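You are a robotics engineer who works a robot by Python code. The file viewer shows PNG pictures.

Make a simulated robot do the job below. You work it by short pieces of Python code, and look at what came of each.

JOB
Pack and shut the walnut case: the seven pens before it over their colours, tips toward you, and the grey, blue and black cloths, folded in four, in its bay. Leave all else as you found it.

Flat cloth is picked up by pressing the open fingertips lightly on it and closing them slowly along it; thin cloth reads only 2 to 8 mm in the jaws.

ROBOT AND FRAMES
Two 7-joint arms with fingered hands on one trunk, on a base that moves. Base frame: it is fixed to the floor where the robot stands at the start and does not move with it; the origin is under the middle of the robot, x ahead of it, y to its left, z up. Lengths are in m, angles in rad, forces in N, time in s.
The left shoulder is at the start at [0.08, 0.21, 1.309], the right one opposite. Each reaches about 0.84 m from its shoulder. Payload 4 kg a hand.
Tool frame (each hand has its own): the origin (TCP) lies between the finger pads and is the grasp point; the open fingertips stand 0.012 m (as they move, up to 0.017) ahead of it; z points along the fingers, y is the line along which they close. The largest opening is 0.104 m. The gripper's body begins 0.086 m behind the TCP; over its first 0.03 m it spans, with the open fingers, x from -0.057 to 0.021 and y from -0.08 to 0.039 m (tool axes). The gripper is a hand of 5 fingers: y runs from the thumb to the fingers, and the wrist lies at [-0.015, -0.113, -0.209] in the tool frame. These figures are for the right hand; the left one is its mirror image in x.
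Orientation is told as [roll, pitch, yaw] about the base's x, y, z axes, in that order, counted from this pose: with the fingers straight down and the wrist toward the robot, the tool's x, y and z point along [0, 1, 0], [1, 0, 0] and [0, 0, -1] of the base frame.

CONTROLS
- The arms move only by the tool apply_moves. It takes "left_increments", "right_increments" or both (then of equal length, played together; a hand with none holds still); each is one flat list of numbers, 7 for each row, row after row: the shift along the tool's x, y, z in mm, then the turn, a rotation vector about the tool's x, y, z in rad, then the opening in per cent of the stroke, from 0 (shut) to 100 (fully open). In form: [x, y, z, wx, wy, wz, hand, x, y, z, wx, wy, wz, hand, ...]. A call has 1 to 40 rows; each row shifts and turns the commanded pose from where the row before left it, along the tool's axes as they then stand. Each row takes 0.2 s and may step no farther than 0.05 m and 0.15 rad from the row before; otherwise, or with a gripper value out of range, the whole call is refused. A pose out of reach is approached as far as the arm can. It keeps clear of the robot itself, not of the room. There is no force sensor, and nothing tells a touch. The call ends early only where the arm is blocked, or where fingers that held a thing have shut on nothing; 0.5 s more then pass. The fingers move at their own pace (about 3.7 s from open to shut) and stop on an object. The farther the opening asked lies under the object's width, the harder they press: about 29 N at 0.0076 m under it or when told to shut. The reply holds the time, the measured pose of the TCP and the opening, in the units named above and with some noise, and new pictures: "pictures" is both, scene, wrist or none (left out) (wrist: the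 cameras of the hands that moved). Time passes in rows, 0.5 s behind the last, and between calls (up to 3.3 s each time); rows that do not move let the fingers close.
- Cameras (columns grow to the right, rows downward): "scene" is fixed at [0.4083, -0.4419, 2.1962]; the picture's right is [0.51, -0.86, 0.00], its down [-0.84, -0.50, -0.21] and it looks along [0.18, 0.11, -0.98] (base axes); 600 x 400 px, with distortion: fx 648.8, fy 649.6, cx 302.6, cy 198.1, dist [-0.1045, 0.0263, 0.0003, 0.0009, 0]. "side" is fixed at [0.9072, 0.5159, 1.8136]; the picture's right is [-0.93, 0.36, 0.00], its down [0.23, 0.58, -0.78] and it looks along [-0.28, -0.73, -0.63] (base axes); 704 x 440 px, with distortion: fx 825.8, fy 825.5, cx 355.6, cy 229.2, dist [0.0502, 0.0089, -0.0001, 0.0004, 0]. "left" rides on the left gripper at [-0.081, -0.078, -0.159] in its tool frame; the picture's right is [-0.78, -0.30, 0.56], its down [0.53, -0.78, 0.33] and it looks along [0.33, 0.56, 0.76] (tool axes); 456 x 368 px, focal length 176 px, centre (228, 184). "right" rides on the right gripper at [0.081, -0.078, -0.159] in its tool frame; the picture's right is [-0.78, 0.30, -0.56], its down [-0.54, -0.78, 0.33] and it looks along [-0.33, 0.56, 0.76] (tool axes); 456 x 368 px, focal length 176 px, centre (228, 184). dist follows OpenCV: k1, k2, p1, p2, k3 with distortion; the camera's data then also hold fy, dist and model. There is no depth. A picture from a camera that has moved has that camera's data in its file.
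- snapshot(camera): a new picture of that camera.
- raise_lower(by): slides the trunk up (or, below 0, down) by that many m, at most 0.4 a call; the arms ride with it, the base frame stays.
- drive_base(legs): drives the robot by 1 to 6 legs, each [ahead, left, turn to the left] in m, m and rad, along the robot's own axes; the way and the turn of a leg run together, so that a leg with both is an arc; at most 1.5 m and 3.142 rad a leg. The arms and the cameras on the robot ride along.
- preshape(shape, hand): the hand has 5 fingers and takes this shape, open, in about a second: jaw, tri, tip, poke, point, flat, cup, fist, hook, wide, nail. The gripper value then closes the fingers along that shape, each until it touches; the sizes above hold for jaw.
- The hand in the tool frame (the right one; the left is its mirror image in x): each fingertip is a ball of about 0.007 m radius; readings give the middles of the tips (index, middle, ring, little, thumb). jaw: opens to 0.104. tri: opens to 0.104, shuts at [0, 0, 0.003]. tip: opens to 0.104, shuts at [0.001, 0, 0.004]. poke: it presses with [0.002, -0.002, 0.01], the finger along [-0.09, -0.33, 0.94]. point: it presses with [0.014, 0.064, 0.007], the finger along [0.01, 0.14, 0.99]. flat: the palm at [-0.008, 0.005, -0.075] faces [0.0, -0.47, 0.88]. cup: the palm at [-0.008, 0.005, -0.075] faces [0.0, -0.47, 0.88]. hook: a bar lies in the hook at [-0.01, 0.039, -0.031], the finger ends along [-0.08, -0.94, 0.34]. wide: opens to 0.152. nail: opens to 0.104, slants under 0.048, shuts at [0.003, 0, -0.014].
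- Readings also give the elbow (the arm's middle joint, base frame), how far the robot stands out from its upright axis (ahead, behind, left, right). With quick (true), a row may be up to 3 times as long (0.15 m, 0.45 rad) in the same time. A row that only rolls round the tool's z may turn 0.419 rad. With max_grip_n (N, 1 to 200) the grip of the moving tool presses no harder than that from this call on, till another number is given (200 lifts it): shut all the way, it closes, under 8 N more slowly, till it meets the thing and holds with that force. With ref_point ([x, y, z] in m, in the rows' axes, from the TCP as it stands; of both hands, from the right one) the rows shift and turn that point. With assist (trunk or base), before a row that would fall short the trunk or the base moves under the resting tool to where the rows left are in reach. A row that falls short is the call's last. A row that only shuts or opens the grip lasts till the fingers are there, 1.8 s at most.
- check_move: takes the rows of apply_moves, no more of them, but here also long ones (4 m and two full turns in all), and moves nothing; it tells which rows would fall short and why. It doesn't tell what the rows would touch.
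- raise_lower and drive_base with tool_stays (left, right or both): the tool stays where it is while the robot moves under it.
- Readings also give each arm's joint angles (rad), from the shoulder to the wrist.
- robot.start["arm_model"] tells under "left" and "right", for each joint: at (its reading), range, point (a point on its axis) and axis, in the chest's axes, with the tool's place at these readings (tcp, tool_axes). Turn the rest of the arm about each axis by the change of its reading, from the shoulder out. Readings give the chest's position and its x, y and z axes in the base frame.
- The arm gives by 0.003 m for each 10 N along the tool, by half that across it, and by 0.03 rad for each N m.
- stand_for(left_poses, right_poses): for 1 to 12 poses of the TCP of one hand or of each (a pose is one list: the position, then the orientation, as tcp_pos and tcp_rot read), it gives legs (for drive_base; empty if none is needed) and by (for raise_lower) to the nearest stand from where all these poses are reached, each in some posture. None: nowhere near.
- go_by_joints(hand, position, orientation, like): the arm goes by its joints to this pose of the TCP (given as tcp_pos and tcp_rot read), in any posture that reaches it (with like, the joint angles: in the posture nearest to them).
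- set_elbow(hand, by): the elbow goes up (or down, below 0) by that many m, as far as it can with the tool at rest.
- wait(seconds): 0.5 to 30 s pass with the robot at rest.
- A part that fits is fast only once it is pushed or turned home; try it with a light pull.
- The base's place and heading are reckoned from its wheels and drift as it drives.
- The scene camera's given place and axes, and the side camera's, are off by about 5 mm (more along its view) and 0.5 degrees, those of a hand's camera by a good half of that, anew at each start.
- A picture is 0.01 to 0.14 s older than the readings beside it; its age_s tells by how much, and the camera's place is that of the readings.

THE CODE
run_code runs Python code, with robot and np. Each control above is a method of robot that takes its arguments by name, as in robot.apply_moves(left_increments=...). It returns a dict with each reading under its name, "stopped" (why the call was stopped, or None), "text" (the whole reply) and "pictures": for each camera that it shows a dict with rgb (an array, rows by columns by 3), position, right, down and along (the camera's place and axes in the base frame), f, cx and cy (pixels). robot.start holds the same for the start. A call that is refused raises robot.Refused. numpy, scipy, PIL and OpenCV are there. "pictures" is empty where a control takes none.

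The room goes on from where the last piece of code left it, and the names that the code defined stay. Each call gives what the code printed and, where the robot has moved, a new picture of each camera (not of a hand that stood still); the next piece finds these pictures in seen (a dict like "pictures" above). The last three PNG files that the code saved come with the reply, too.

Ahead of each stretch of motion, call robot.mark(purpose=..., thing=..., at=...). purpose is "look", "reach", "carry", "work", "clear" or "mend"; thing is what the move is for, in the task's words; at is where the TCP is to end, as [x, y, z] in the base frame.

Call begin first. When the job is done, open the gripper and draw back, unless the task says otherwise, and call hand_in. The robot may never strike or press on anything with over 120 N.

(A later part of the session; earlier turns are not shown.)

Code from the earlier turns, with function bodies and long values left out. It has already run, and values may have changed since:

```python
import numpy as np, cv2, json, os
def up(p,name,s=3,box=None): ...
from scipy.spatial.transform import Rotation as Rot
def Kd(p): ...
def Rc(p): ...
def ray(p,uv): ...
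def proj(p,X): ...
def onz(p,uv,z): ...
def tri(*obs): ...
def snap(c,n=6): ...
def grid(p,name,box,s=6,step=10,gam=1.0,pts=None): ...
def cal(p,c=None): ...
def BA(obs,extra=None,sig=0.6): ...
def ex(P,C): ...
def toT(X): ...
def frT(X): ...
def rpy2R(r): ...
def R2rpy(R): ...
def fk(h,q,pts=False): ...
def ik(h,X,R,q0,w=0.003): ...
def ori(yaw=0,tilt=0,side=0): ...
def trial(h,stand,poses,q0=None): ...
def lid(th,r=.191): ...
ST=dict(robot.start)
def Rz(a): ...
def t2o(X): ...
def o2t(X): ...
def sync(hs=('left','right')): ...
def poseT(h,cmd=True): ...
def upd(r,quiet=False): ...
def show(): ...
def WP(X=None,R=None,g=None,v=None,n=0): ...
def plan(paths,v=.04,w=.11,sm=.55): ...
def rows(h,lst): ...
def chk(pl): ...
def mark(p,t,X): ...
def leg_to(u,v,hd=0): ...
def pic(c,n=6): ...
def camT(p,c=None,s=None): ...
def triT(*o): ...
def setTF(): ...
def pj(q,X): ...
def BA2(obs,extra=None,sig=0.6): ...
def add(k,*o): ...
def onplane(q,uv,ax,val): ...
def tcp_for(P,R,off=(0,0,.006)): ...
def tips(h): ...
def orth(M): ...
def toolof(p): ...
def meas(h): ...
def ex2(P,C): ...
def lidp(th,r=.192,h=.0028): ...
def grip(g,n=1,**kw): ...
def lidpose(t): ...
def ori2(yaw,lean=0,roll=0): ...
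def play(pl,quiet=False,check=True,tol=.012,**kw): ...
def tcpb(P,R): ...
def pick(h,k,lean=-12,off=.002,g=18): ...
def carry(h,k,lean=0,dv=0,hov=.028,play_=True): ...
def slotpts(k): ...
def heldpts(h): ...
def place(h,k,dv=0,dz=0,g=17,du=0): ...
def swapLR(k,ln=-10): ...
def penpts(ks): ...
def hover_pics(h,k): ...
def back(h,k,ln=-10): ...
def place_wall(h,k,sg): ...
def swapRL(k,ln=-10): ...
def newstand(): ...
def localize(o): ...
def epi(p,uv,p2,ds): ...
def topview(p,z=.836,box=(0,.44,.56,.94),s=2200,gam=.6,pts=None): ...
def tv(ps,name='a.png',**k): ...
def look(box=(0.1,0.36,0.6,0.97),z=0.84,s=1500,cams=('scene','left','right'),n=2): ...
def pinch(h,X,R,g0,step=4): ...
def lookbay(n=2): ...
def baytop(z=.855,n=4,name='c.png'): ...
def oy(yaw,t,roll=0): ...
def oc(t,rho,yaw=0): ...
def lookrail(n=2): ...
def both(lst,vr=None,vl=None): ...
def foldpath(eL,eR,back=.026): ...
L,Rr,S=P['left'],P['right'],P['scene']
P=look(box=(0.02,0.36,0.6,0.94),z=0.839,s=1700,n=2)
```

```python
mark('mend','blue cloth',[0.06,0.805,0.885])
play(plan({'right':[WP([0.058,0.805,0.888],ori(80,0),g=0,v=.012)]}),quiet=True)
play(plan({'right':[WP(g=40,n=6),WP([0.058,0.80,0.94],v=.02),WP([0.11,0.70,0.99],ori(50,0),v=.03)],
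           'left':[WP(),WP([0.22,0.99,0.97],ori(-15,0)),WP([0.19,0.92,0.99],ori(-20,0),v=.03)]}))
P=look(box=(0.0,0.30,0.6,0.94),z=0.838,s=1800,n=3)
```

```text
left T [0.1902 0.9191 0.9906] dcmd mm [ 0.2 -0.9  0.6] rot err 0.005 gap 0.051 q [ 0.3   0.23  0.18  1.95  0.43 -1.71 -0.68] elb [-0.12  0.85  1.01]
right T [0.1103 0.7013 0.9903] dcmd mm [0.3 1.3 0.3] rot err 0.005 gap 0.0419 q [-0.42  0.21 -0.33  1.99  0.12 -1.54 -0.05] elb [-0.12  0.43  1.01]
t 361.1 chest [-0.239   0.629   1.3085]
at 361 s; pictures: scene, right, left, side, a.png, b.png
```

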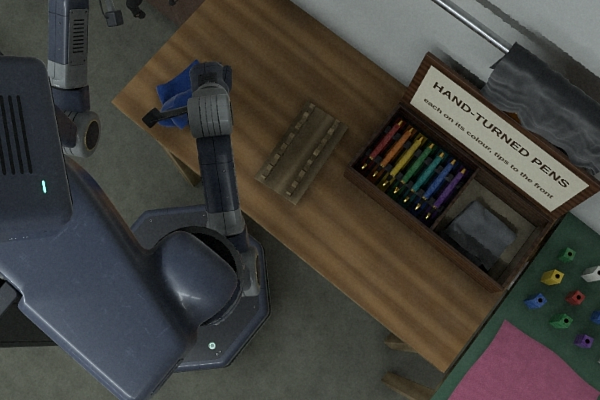

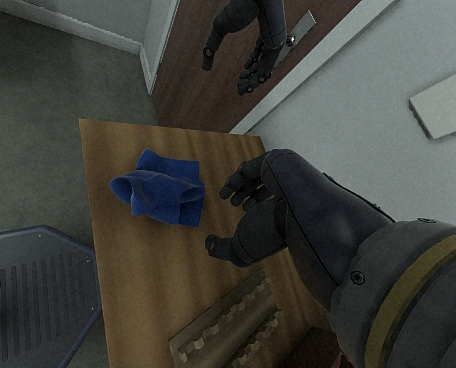

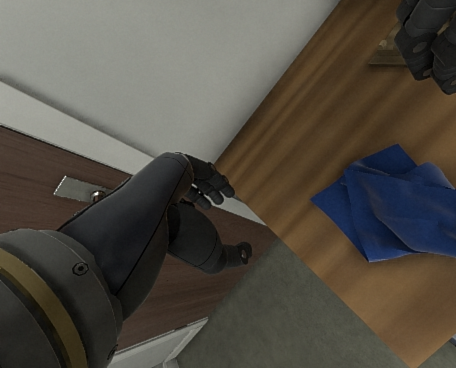

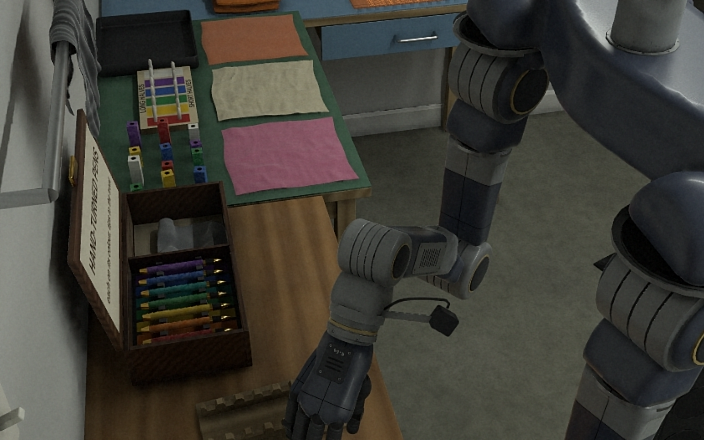

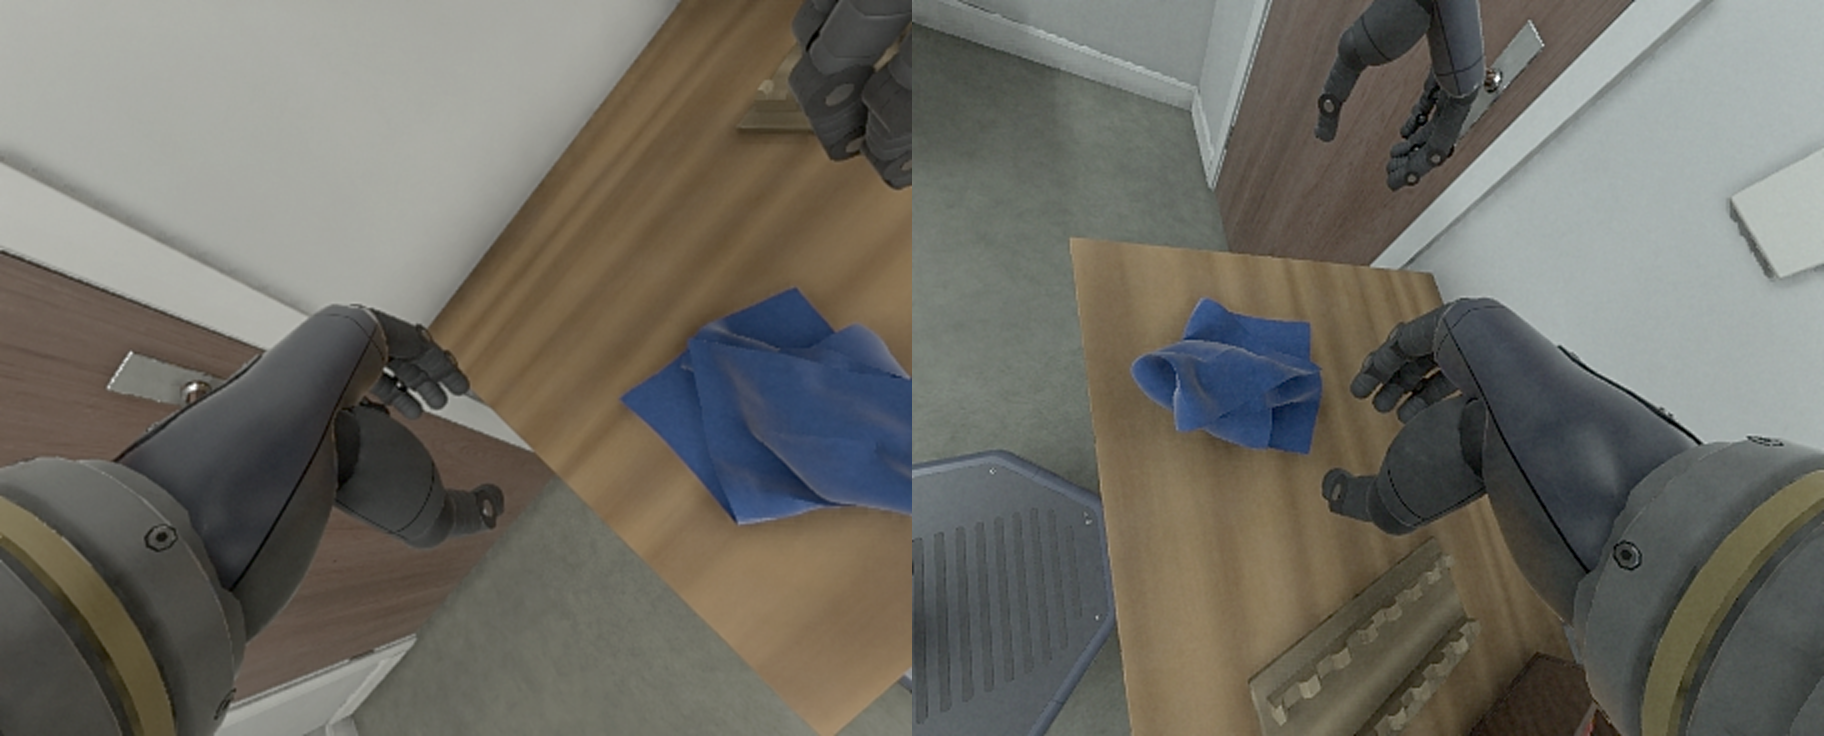

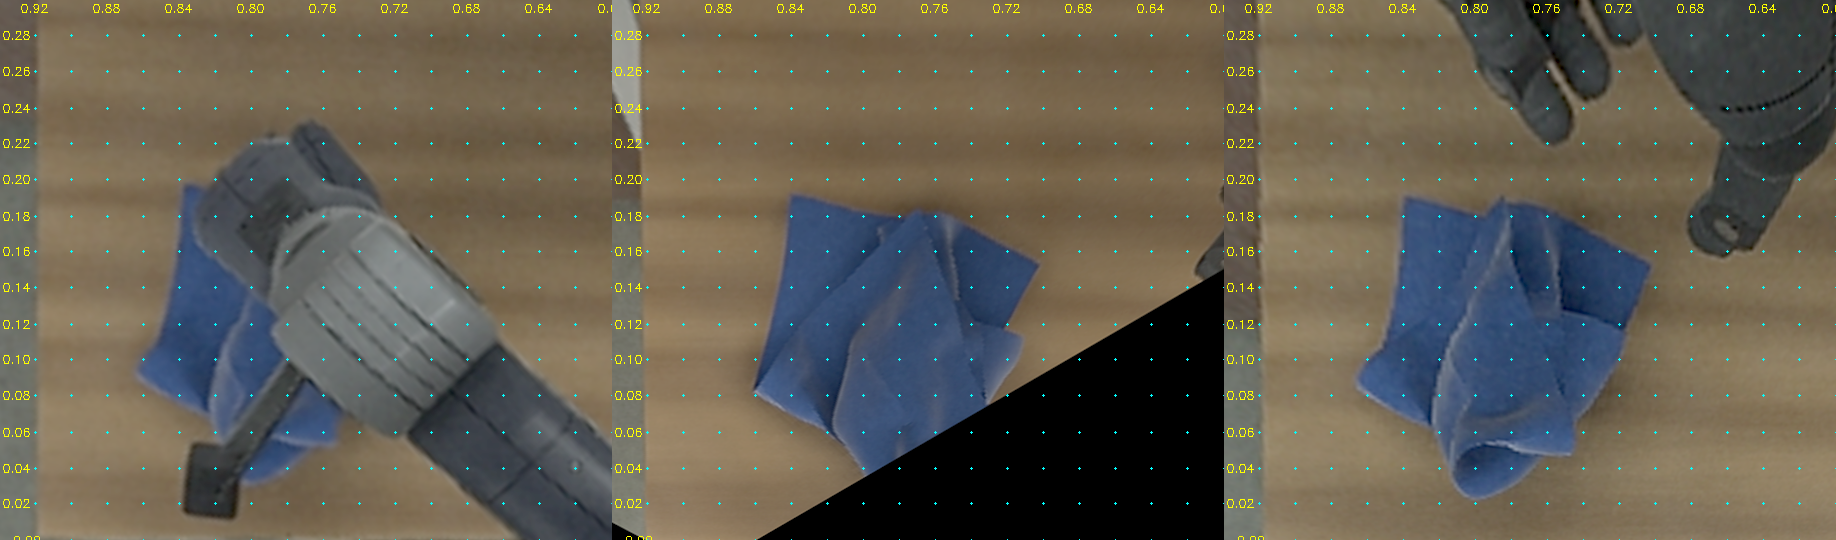

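```python
CL=np.array([0.165,0.827,0.8385]); RpL=ori(-6,1)
mark('mend','blue cloth',CL)
play(plan({'right':[WP([0.125,0.655,0.97],ori(45,0),g=40),WP(),WP()],
           'left':[WP(CL+[0.003,0.008,0.06],RpL,g=37),WP(CL+[0,0,0.018],v=.02),WP(CL,v=.007)]}),quiet=True)
print(tips('left').round(4), poseT('left',False)[0].round(4), ST['left_finger_gap'])
pinch('left',CL,RpL,37)
print(tips('left').round(4))
P=look(box=(0.0,0.30,0.6,0.94),z=0.838,s=1800,n=3)
```

```text
[[0.19   0.8175 0.8395]
 [0.1915 0.8346 0.8397]
 [0.1945 0.8504 0.8434]
 [0.1971 0.8655 0.8554]
 [0.1376 0.8291 0.84  ]] [0.1646 0.8263 0.8432] 0.04
left T [0.1644 0.8264 0.8398] dcmd mm [-0.6 -0.6  1.3] rot err 0.003 gap 0.0016 q [ 0.08 -0.22 -0.04  1.82  0.12 -0.94 -0.21] elb [-0.25  0.83  1.02]
right T [0.1253 0.6569 0.9707] dcmd mm [0.3 1.9 0.7] rot err 0.008 gap 0.0419 q [-0.33  0.09 -0.26  2.02  0.13 -1.47 -0.14] elb [-0.15  0.42  1.01]
t 368.3 chest [-0.2394  0.6285  1.3083]
[[0.1624 0.8191 0.841 ]
 [0.1675 0.8368 0.8402]
 [0.1719 0.853  0.8403]
 [0.1749 0.8684 0.8519]
 [0.1821 0.824  0.8506]]
at 369 s; pictures: scene, right, left, side, a.png, b.png
```

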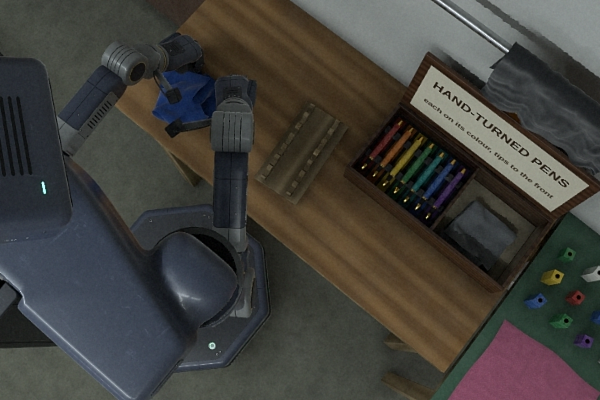

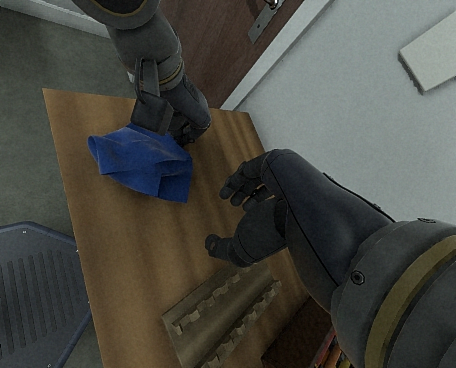

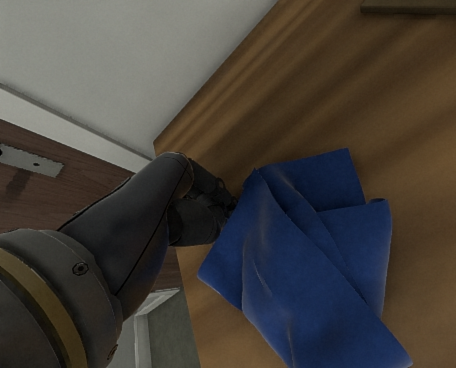

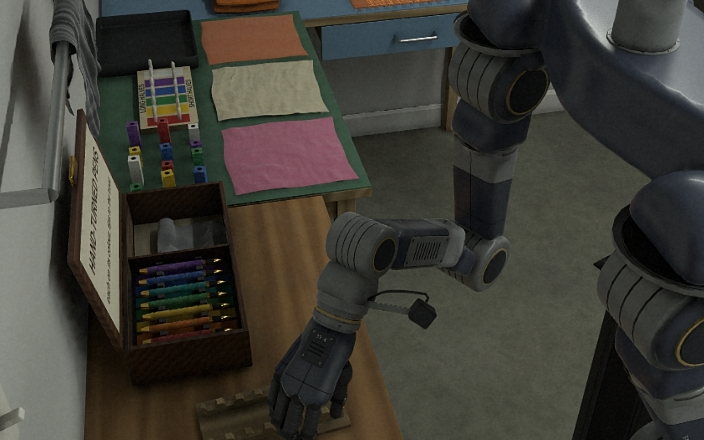

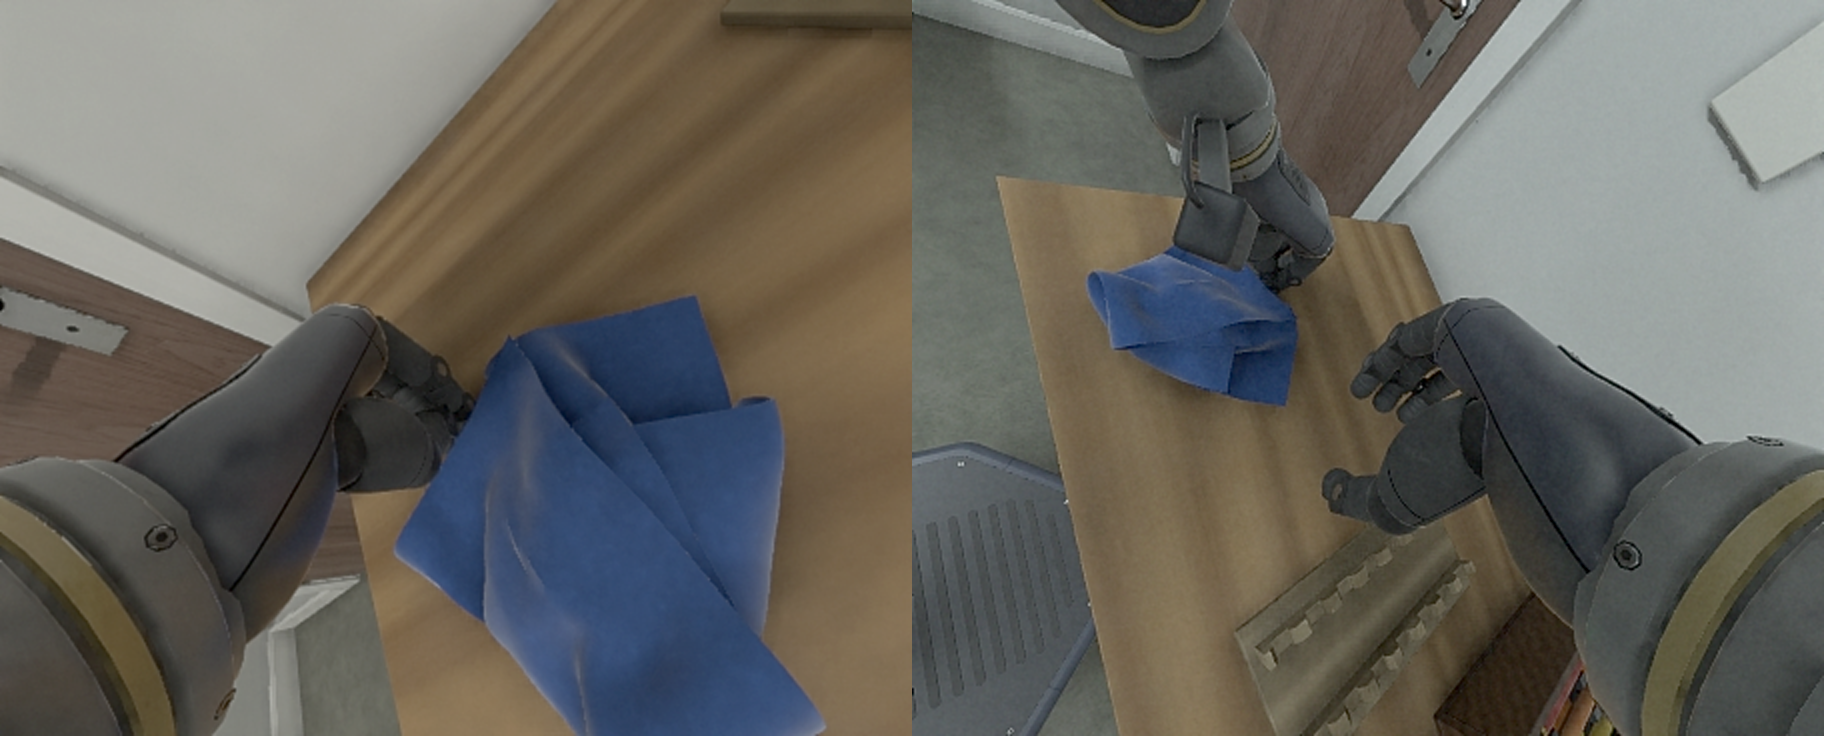

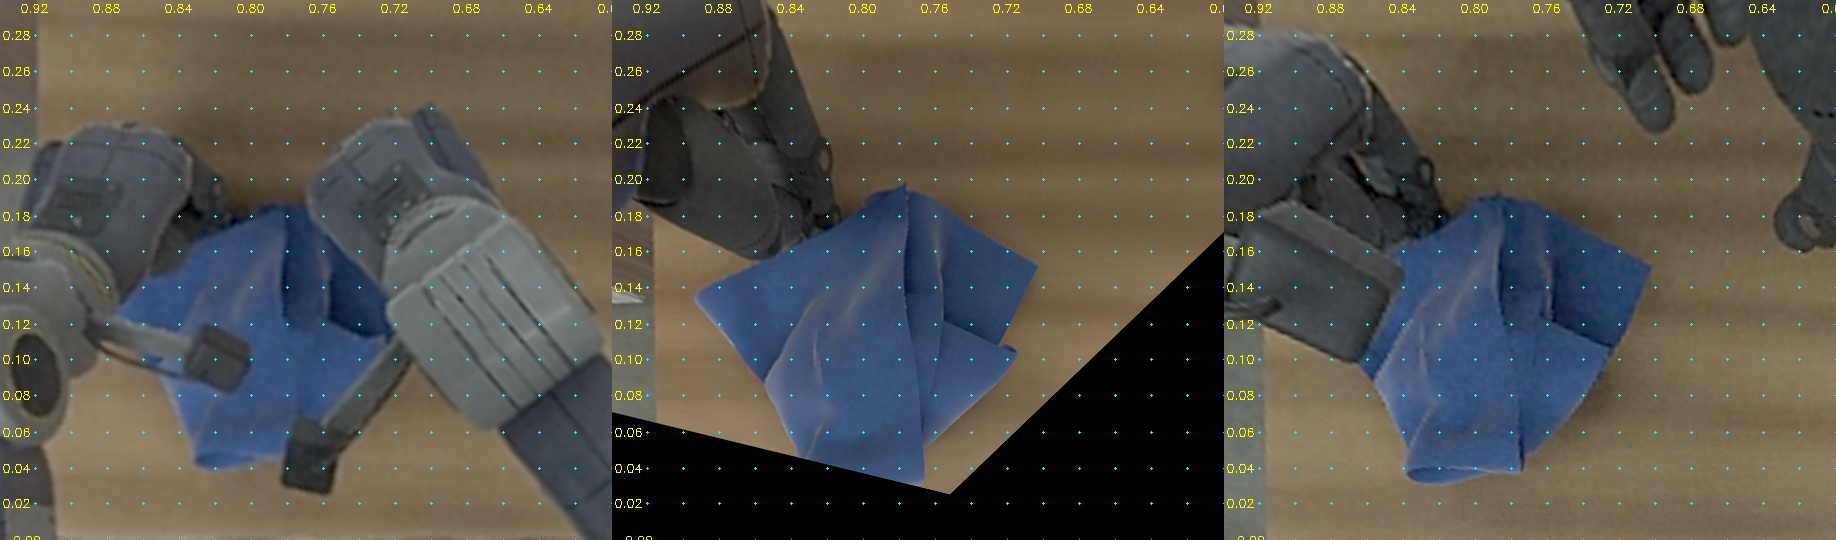

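```python
play(plan({'left':[WP(CL+[0.002,0.002,.012],g=0,v=.006),WP([0.215,0.885,0.875],ori(-10,0),v=.014)]}))
print(tips('left').round(4))
P=look(box=(0.0,0.30,0.6,0.94),z=0.838,s=1800,n=3)
```

```text
left T [0.2148 0.8849 0.8754] dcmd mm [-0.2 -0.1  0.4] rot err 0.003 gap 0.0 q [ 0.16  0.03  0.1   1.73  0.29 -1.18 -0.49] elb [-0.18  0.84  1.01]
right T [0.1258 0.6567 0.97  ] dcmd mm [ 0.8  1.7 -0. ] rot err 0.007 gap 0.0419 q [-0.33  0.09 -0.26  2.02  0.13 -1.46 -0.14] elb [-0.15  0.42  1.01]
t 371.1 chest [-0.2391  0.6287  1.3084]
[[0.2102 0.8803 0.8765]
 [0.2195 0.8967 0.8753]
 [0.2199 0.9111 0.8755]
 [0.2261 0.9259 0.8874]
 [0.2338 0.8846 0.8845]]
at 371 s; pictures: scene, left, side, a.png, b.png
```

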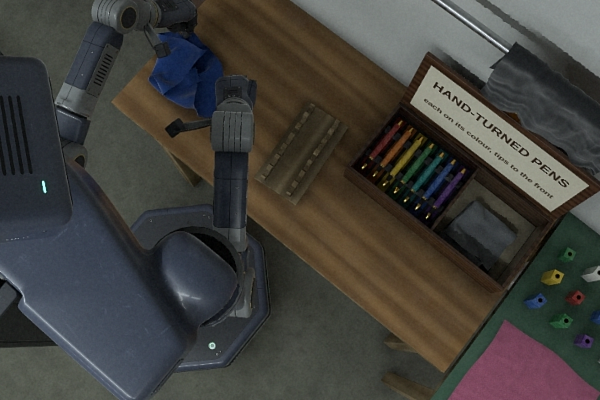

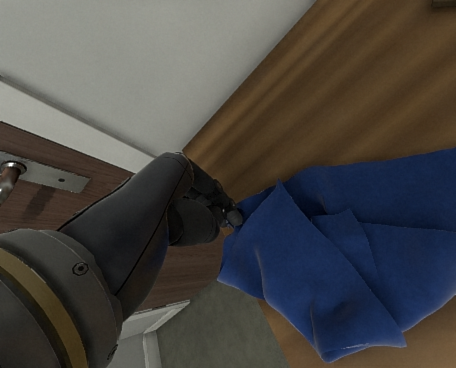

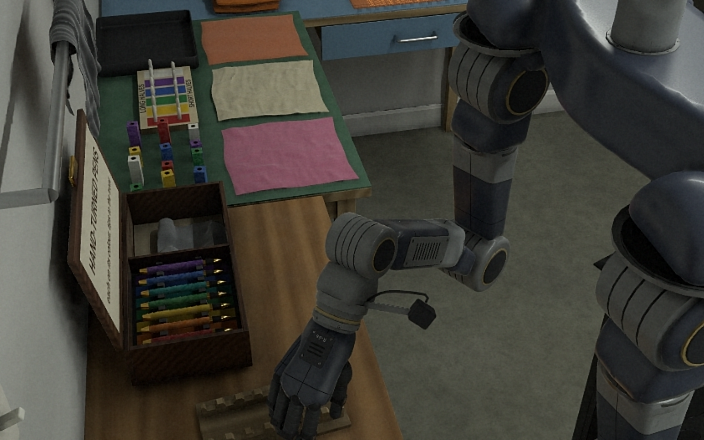

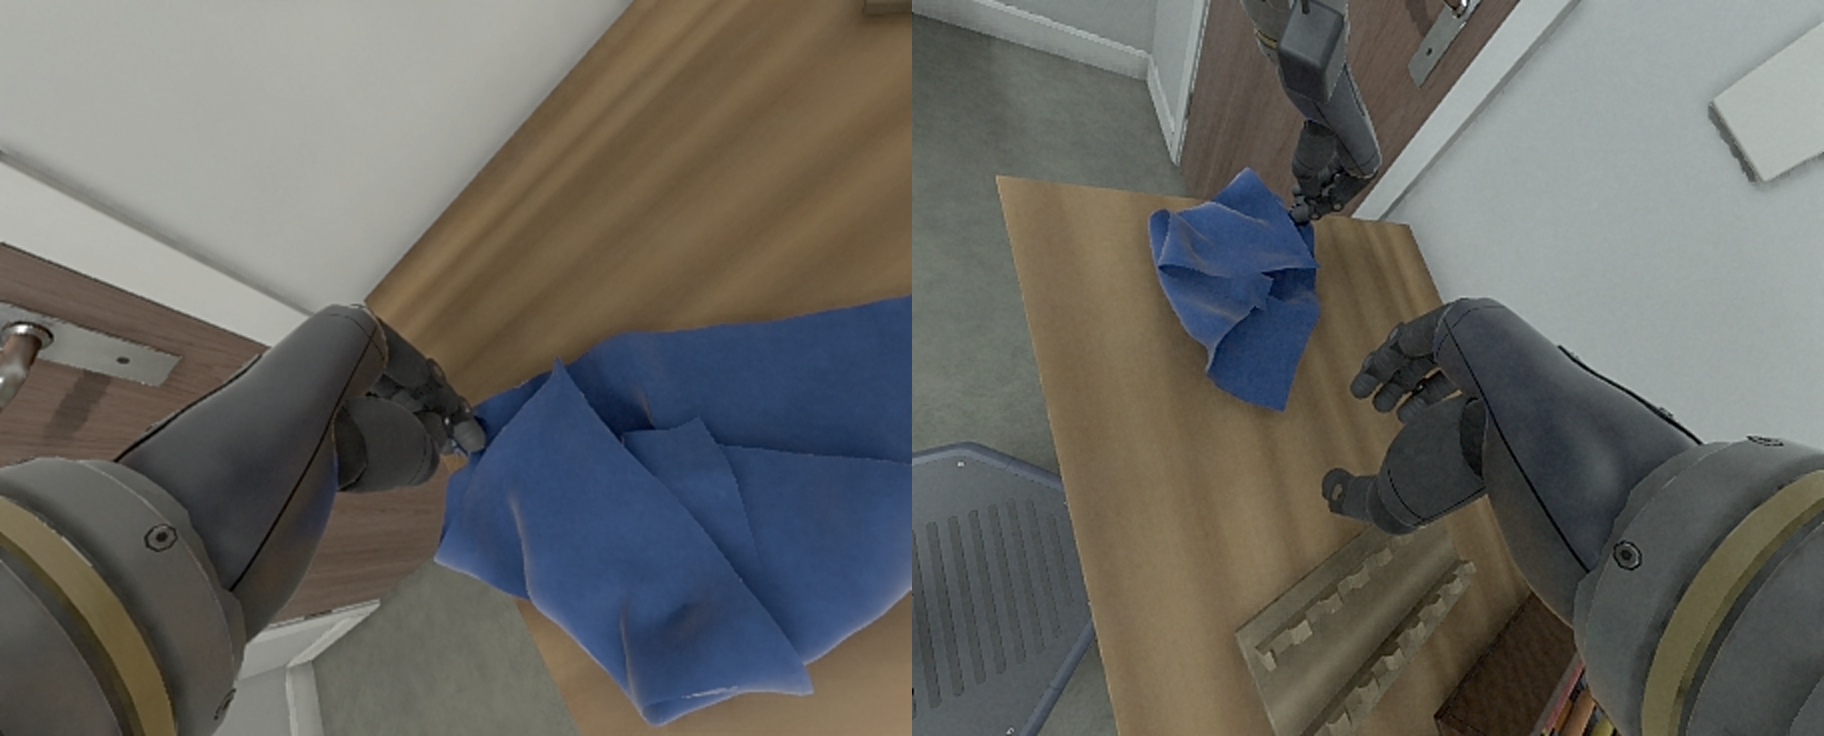

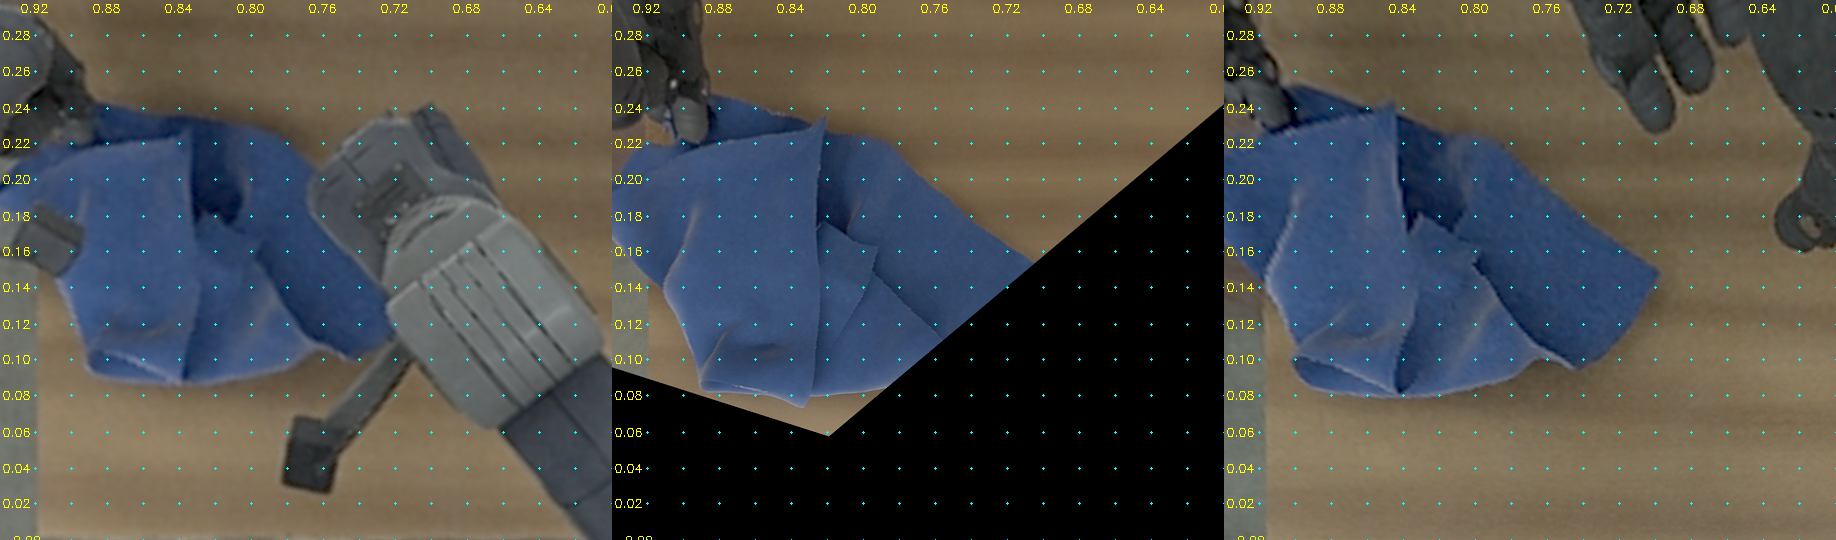

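```python
CR=np.array([0.135,0.729,0.839]); RpR=ori(-30,0)@Rot.from_euler('x',0,degrees=True).as_matrix(); RpR=ori2(-30,0.8)
mark('mend','blue cloth',CR)
pl=plan({'right':[WP(CR+[0,-0.02,0.07],ori2(-15,0),g=36),WP(CR+[0,0,0.02],RpR,v=.02),WP(CR,v=.007)],
         'left':[WP([0.215,0.89,0.88],oc(0,-12,-48),g=0),WP(),WP()]})
r=chk(pl)
def camat(h,X,R): return X+R@np.array([.081 if h=='right' else -.081,-.078,-.159])
print([round(float(np.linalg.norm(camat('left',a[0],a[1])-camat('right',b[0],b[1]))),3) for a,b in zip(pl['left'],pl['right'])])
trial('right',np.array([-0.239,0.629,1.3084]),[(X,R) for X,R,g in pl['right'][::4]+pl['right'][-1:]],np.array(ST['right_joint angles']))
```

```text
17 rows: every row is in reach
left fingertips at the last pose, as now bent (base frame): [[0.833, 0.108, 0.881], [0.85, 0.11, 0.875], [0.862, 0.12, 0.873], [0.878, 0.127, 0.882], [0.853, 0.093, 0.887]]
right fingertips at the last pose, as now bent (base frame): [[0.759, -0.05, 0.835], [0.748, -0.063, 0.836], [0.738, -0.076, 0.839], [0.729, -0.089, 0.851], [0.711, -0.018, 0.835]]
[0.215, 0.205, 0.193, 0.181, 0.17, 0.159, 0.149, 0.139, 0.131, 0.123, 0.112, 0.098, 0.091, 0.091, 0.094, 0.097, 0.098]
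right [0.125 0.657 0.968] err 0.0000 [-0.35  0.11 -0.28  2.    0.11 -1.46 -0.1 ] elbow [-0.15  0.42  1.01] wrist [0.05 0.57 1.18]
right [0.129 0.678 0.944] err 0.0001 [-0.49  0.12 -0.36  1.89 -0.27 -1.44  0.49] elbow [-0.14  0.42  1.01] wrist [0.03 0.63 1.15]
right [0.133 0.701 0.919] err 0.0001 [-0.67  0.26 -0.39  1.66 -0.49 -1.6   1.07] elbow [-0.11  0.45  1.01] wrist [0.02 0.7  1.13]
right [0.135 0.726 0.865] err 0.0001 [-0.85  0.41 -0.34  1.27 -0.53 -1.7   1.59] elbow [-0.09  0.49  1.03] wrist [0.03 0.77 1.07]
right [0.135 0.729 0.839] err 0.0000 [-0.88  0.42 -0.32  1.17 -0.53 -1.64  1.67] elbow [-0.09  0.5   1.03] wrist [0.03 0.77 1.05]
right [0.135 0.729 0.839] err 0.0000 [-0.89  0.42 -0.3   1.17 -0.53 -1.64  1.66] elbow [-0.09  0.5   1.03] wrist [0.03 0.77 1.05]
at 371 s; pictures: scene, side
```

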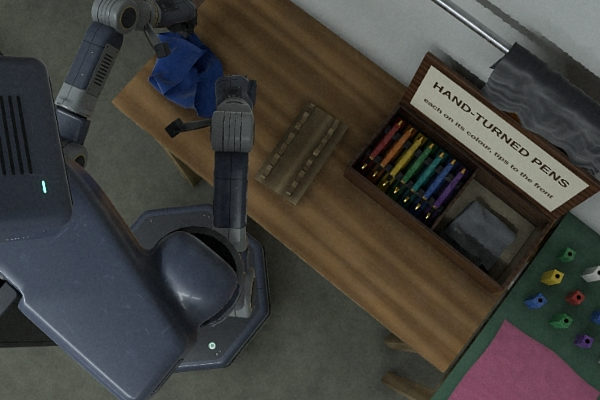

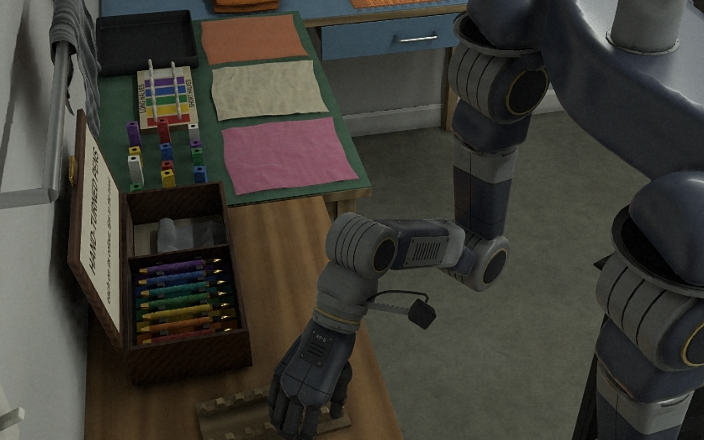

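```python
play(plan({'right':[WP(CR+[0,-0.02,0.07],ori2(-15,0),g=36),WP(CR+[0,0,0.025],RpR,v=.02)],
         'left':[WP([0.215,0.89,0.88],oc(0,-12,-48),g=0),WP()]}))
print(tips('right').round(4))
P=look(box=(0.04,0.30,0.64,0.94),z=0.837,s=2000,n=3)
```

```text
left T [0.2148 0.8903 0.8806] dcmd mm [-0.2  0.3  0.6] rot err 0.005 gap 0.0 q [ 0.33  0.37  0.15  1.34  0.62 -1.7  -1.18] elb [-0.08  0.87  1.02]
right T [0.1348 0.7308 0.8634] dcmd mm [-0.2  1.8 -0.6] rot err 0.005 gap 0.039 q [-0.82  0.43 -0.39  1.25 -0.5  -1.73  1.66] elb [-0.08  0.5   1.03]
t 375.2 chest [-0.2386  0.6295  1.3084]
[[0.1603 0.7229 0.8603]
 [0.1519 0.7089 0.8611]
 [0.144  0.6944 0.8641]
 [0.1379 0.6798 0.8763]
 [0.1122 0.7432 0.8606]]
at 375 s; pictures: scene, right, left, side, a.png, b.png
```

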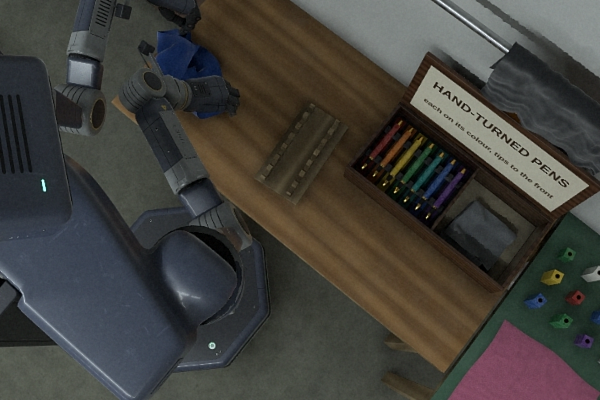

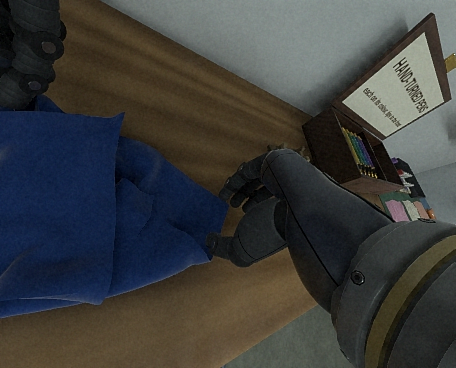

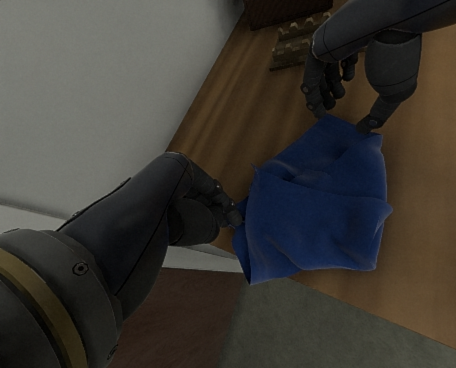

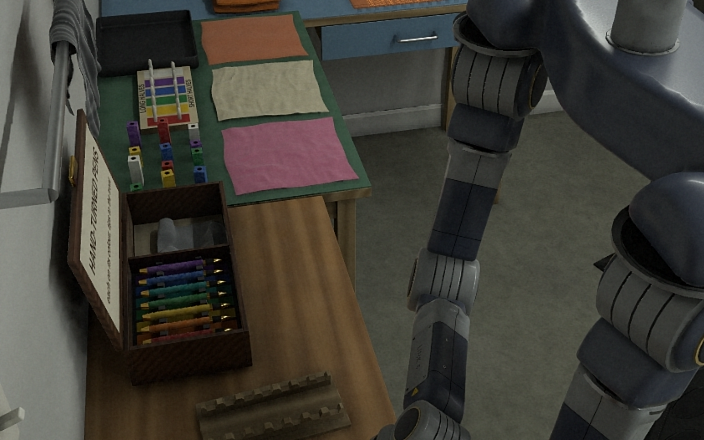

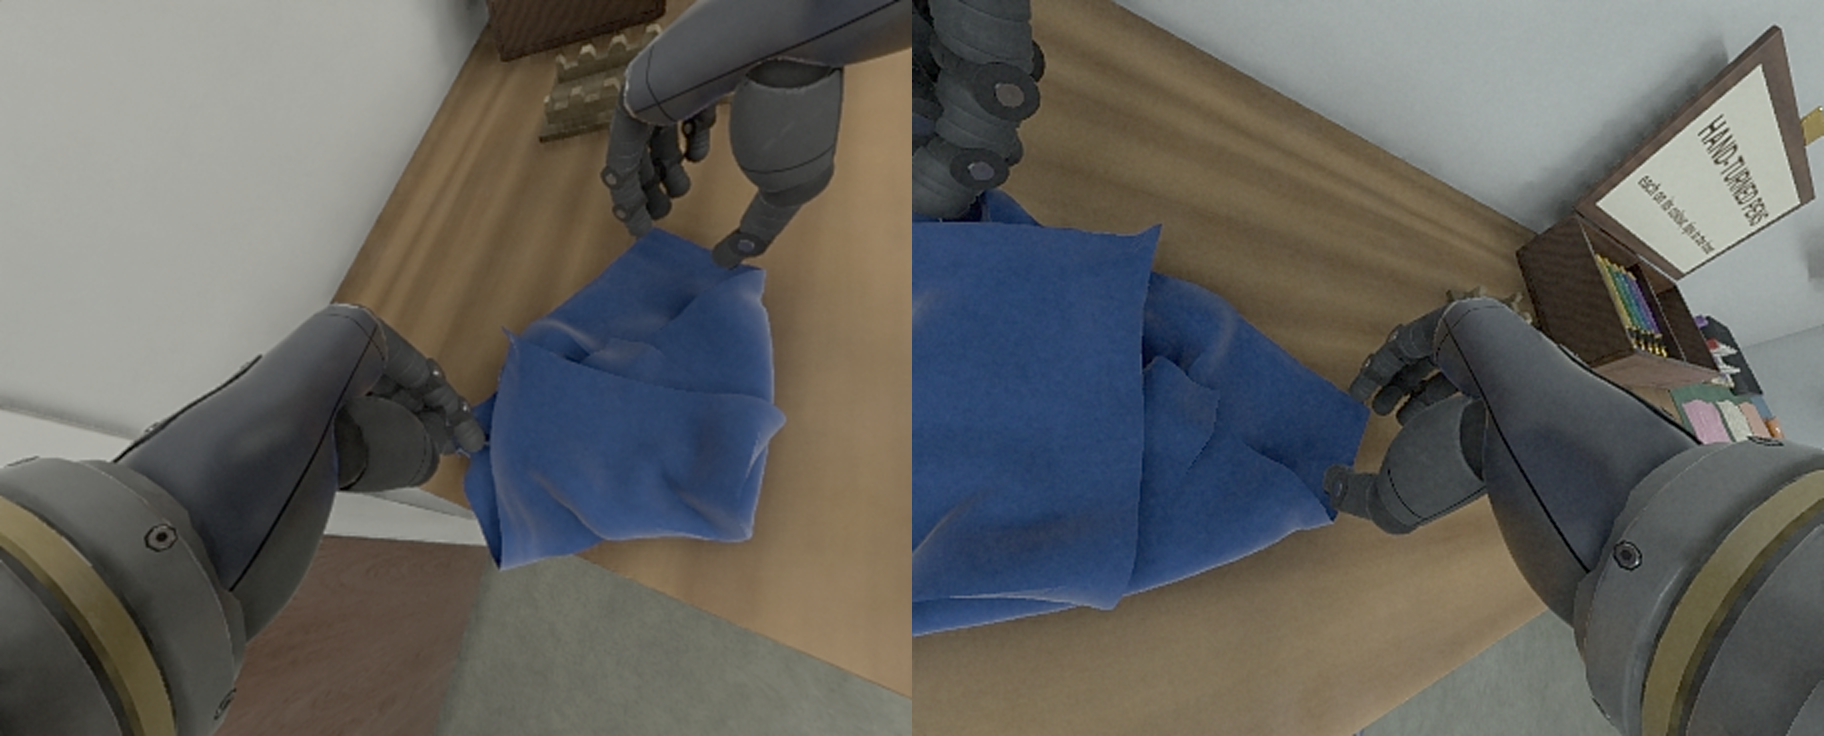

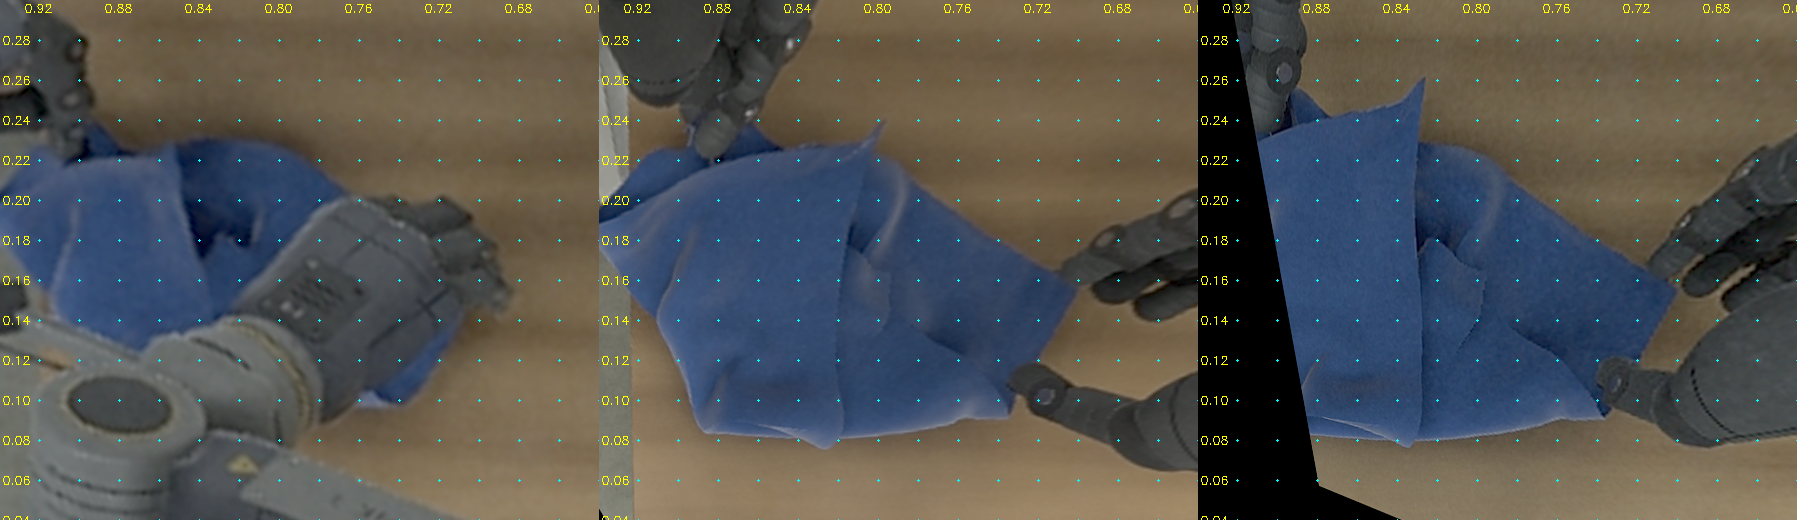

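```python
CR=np.array([0.139,0.7255,0.8395])
play(plan({'right':[WP(CR+[0,0,0.012],v=.012),WP(CR,v=.006)]}),quiet=True)
print(tips('right').round(4), poseT('right',False)[0].round(4), ST['right_finger_gap'])
pinch('right',CR,RpR,36)
print(tips('right').round(4))
play(plan({'right':[WP(CR+[0,0,.01],g=0,v=.006),WP([0.16,0.715,0.885],oc(0,8,-15),v=.014)]}))
print(tips('right').round(4))
P=look(box=(0.04,0.30,0.64,0.94),z=0.86,s=2000,n=2)
```

```text
[[0.1648 0.7199 0.8403]
 [0.1563 0.7059 0.841 ]
 [0.1485 0.6913 0.8439]
 [0.1424 0.6766 0.856 ]
 [0.1171 0.7409 0.8395]] [0.1392 0.7277 0.8434] 0.0382
left T [0.2146 0.8904 0.8801] dcmd mm [-0.4  0.4  0.1] rot err 0.005 gap 0.0 q [ 0.33  0.37  0.15  1.34  0.62 -1.7  -1.18] elb [-0.08  0.87  1.02]
right T [0.1404 0.7277 0.8435] dcmd mm [1.4 2.2 4. ] rot err 0.011 gap 0.0 q [-0.81  0.42 -0.39  1.19 -0.51 -1.66  1.68] elb [-0.08  0.49  1.03]
t 380.8 chest [-0.2393  0.6297  1.3085]
[[0.1508 0.7282 0.8399]
 [0.1382 0.716  0.8394]
 [0.1261 0.7036 0.8424]
 [0.1197 0.6896 0.8553]
 [0.1396 0.7282 0.8406]]
left T [0.2147 0.8901 0.8803] dcmd mm [-0.3  0.1  0.3] rot err 0.005 gap 0.0 q [ 0.33  0.37  0.15  1.34  0.62 -1.7  -1.18] elb [-0.08  0.87  1.02]
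right T [0.1597 0.7169 0.8848] dcmd mm [-0.3  1.9 -0.2] rot err 0.004 gap 0.0 q [-0.64  0.25 -0.38  1.53 -0.5  -1.46  1.33] elb [-0.11  0.45  1.01]
t 383.0 chest [-0.2387  0.6292  1.3084]
[[0.1675 0.7237 0.8807]
 [0.1561 0.7062 0.8803]
 [0.1559 0.6908 0.8812]
 [0.1536 0.673  0.8908]
 [0.1592 0.7164 0.8843]]
at 383 s; pictures: scene, right, side, a.png, b.png
```

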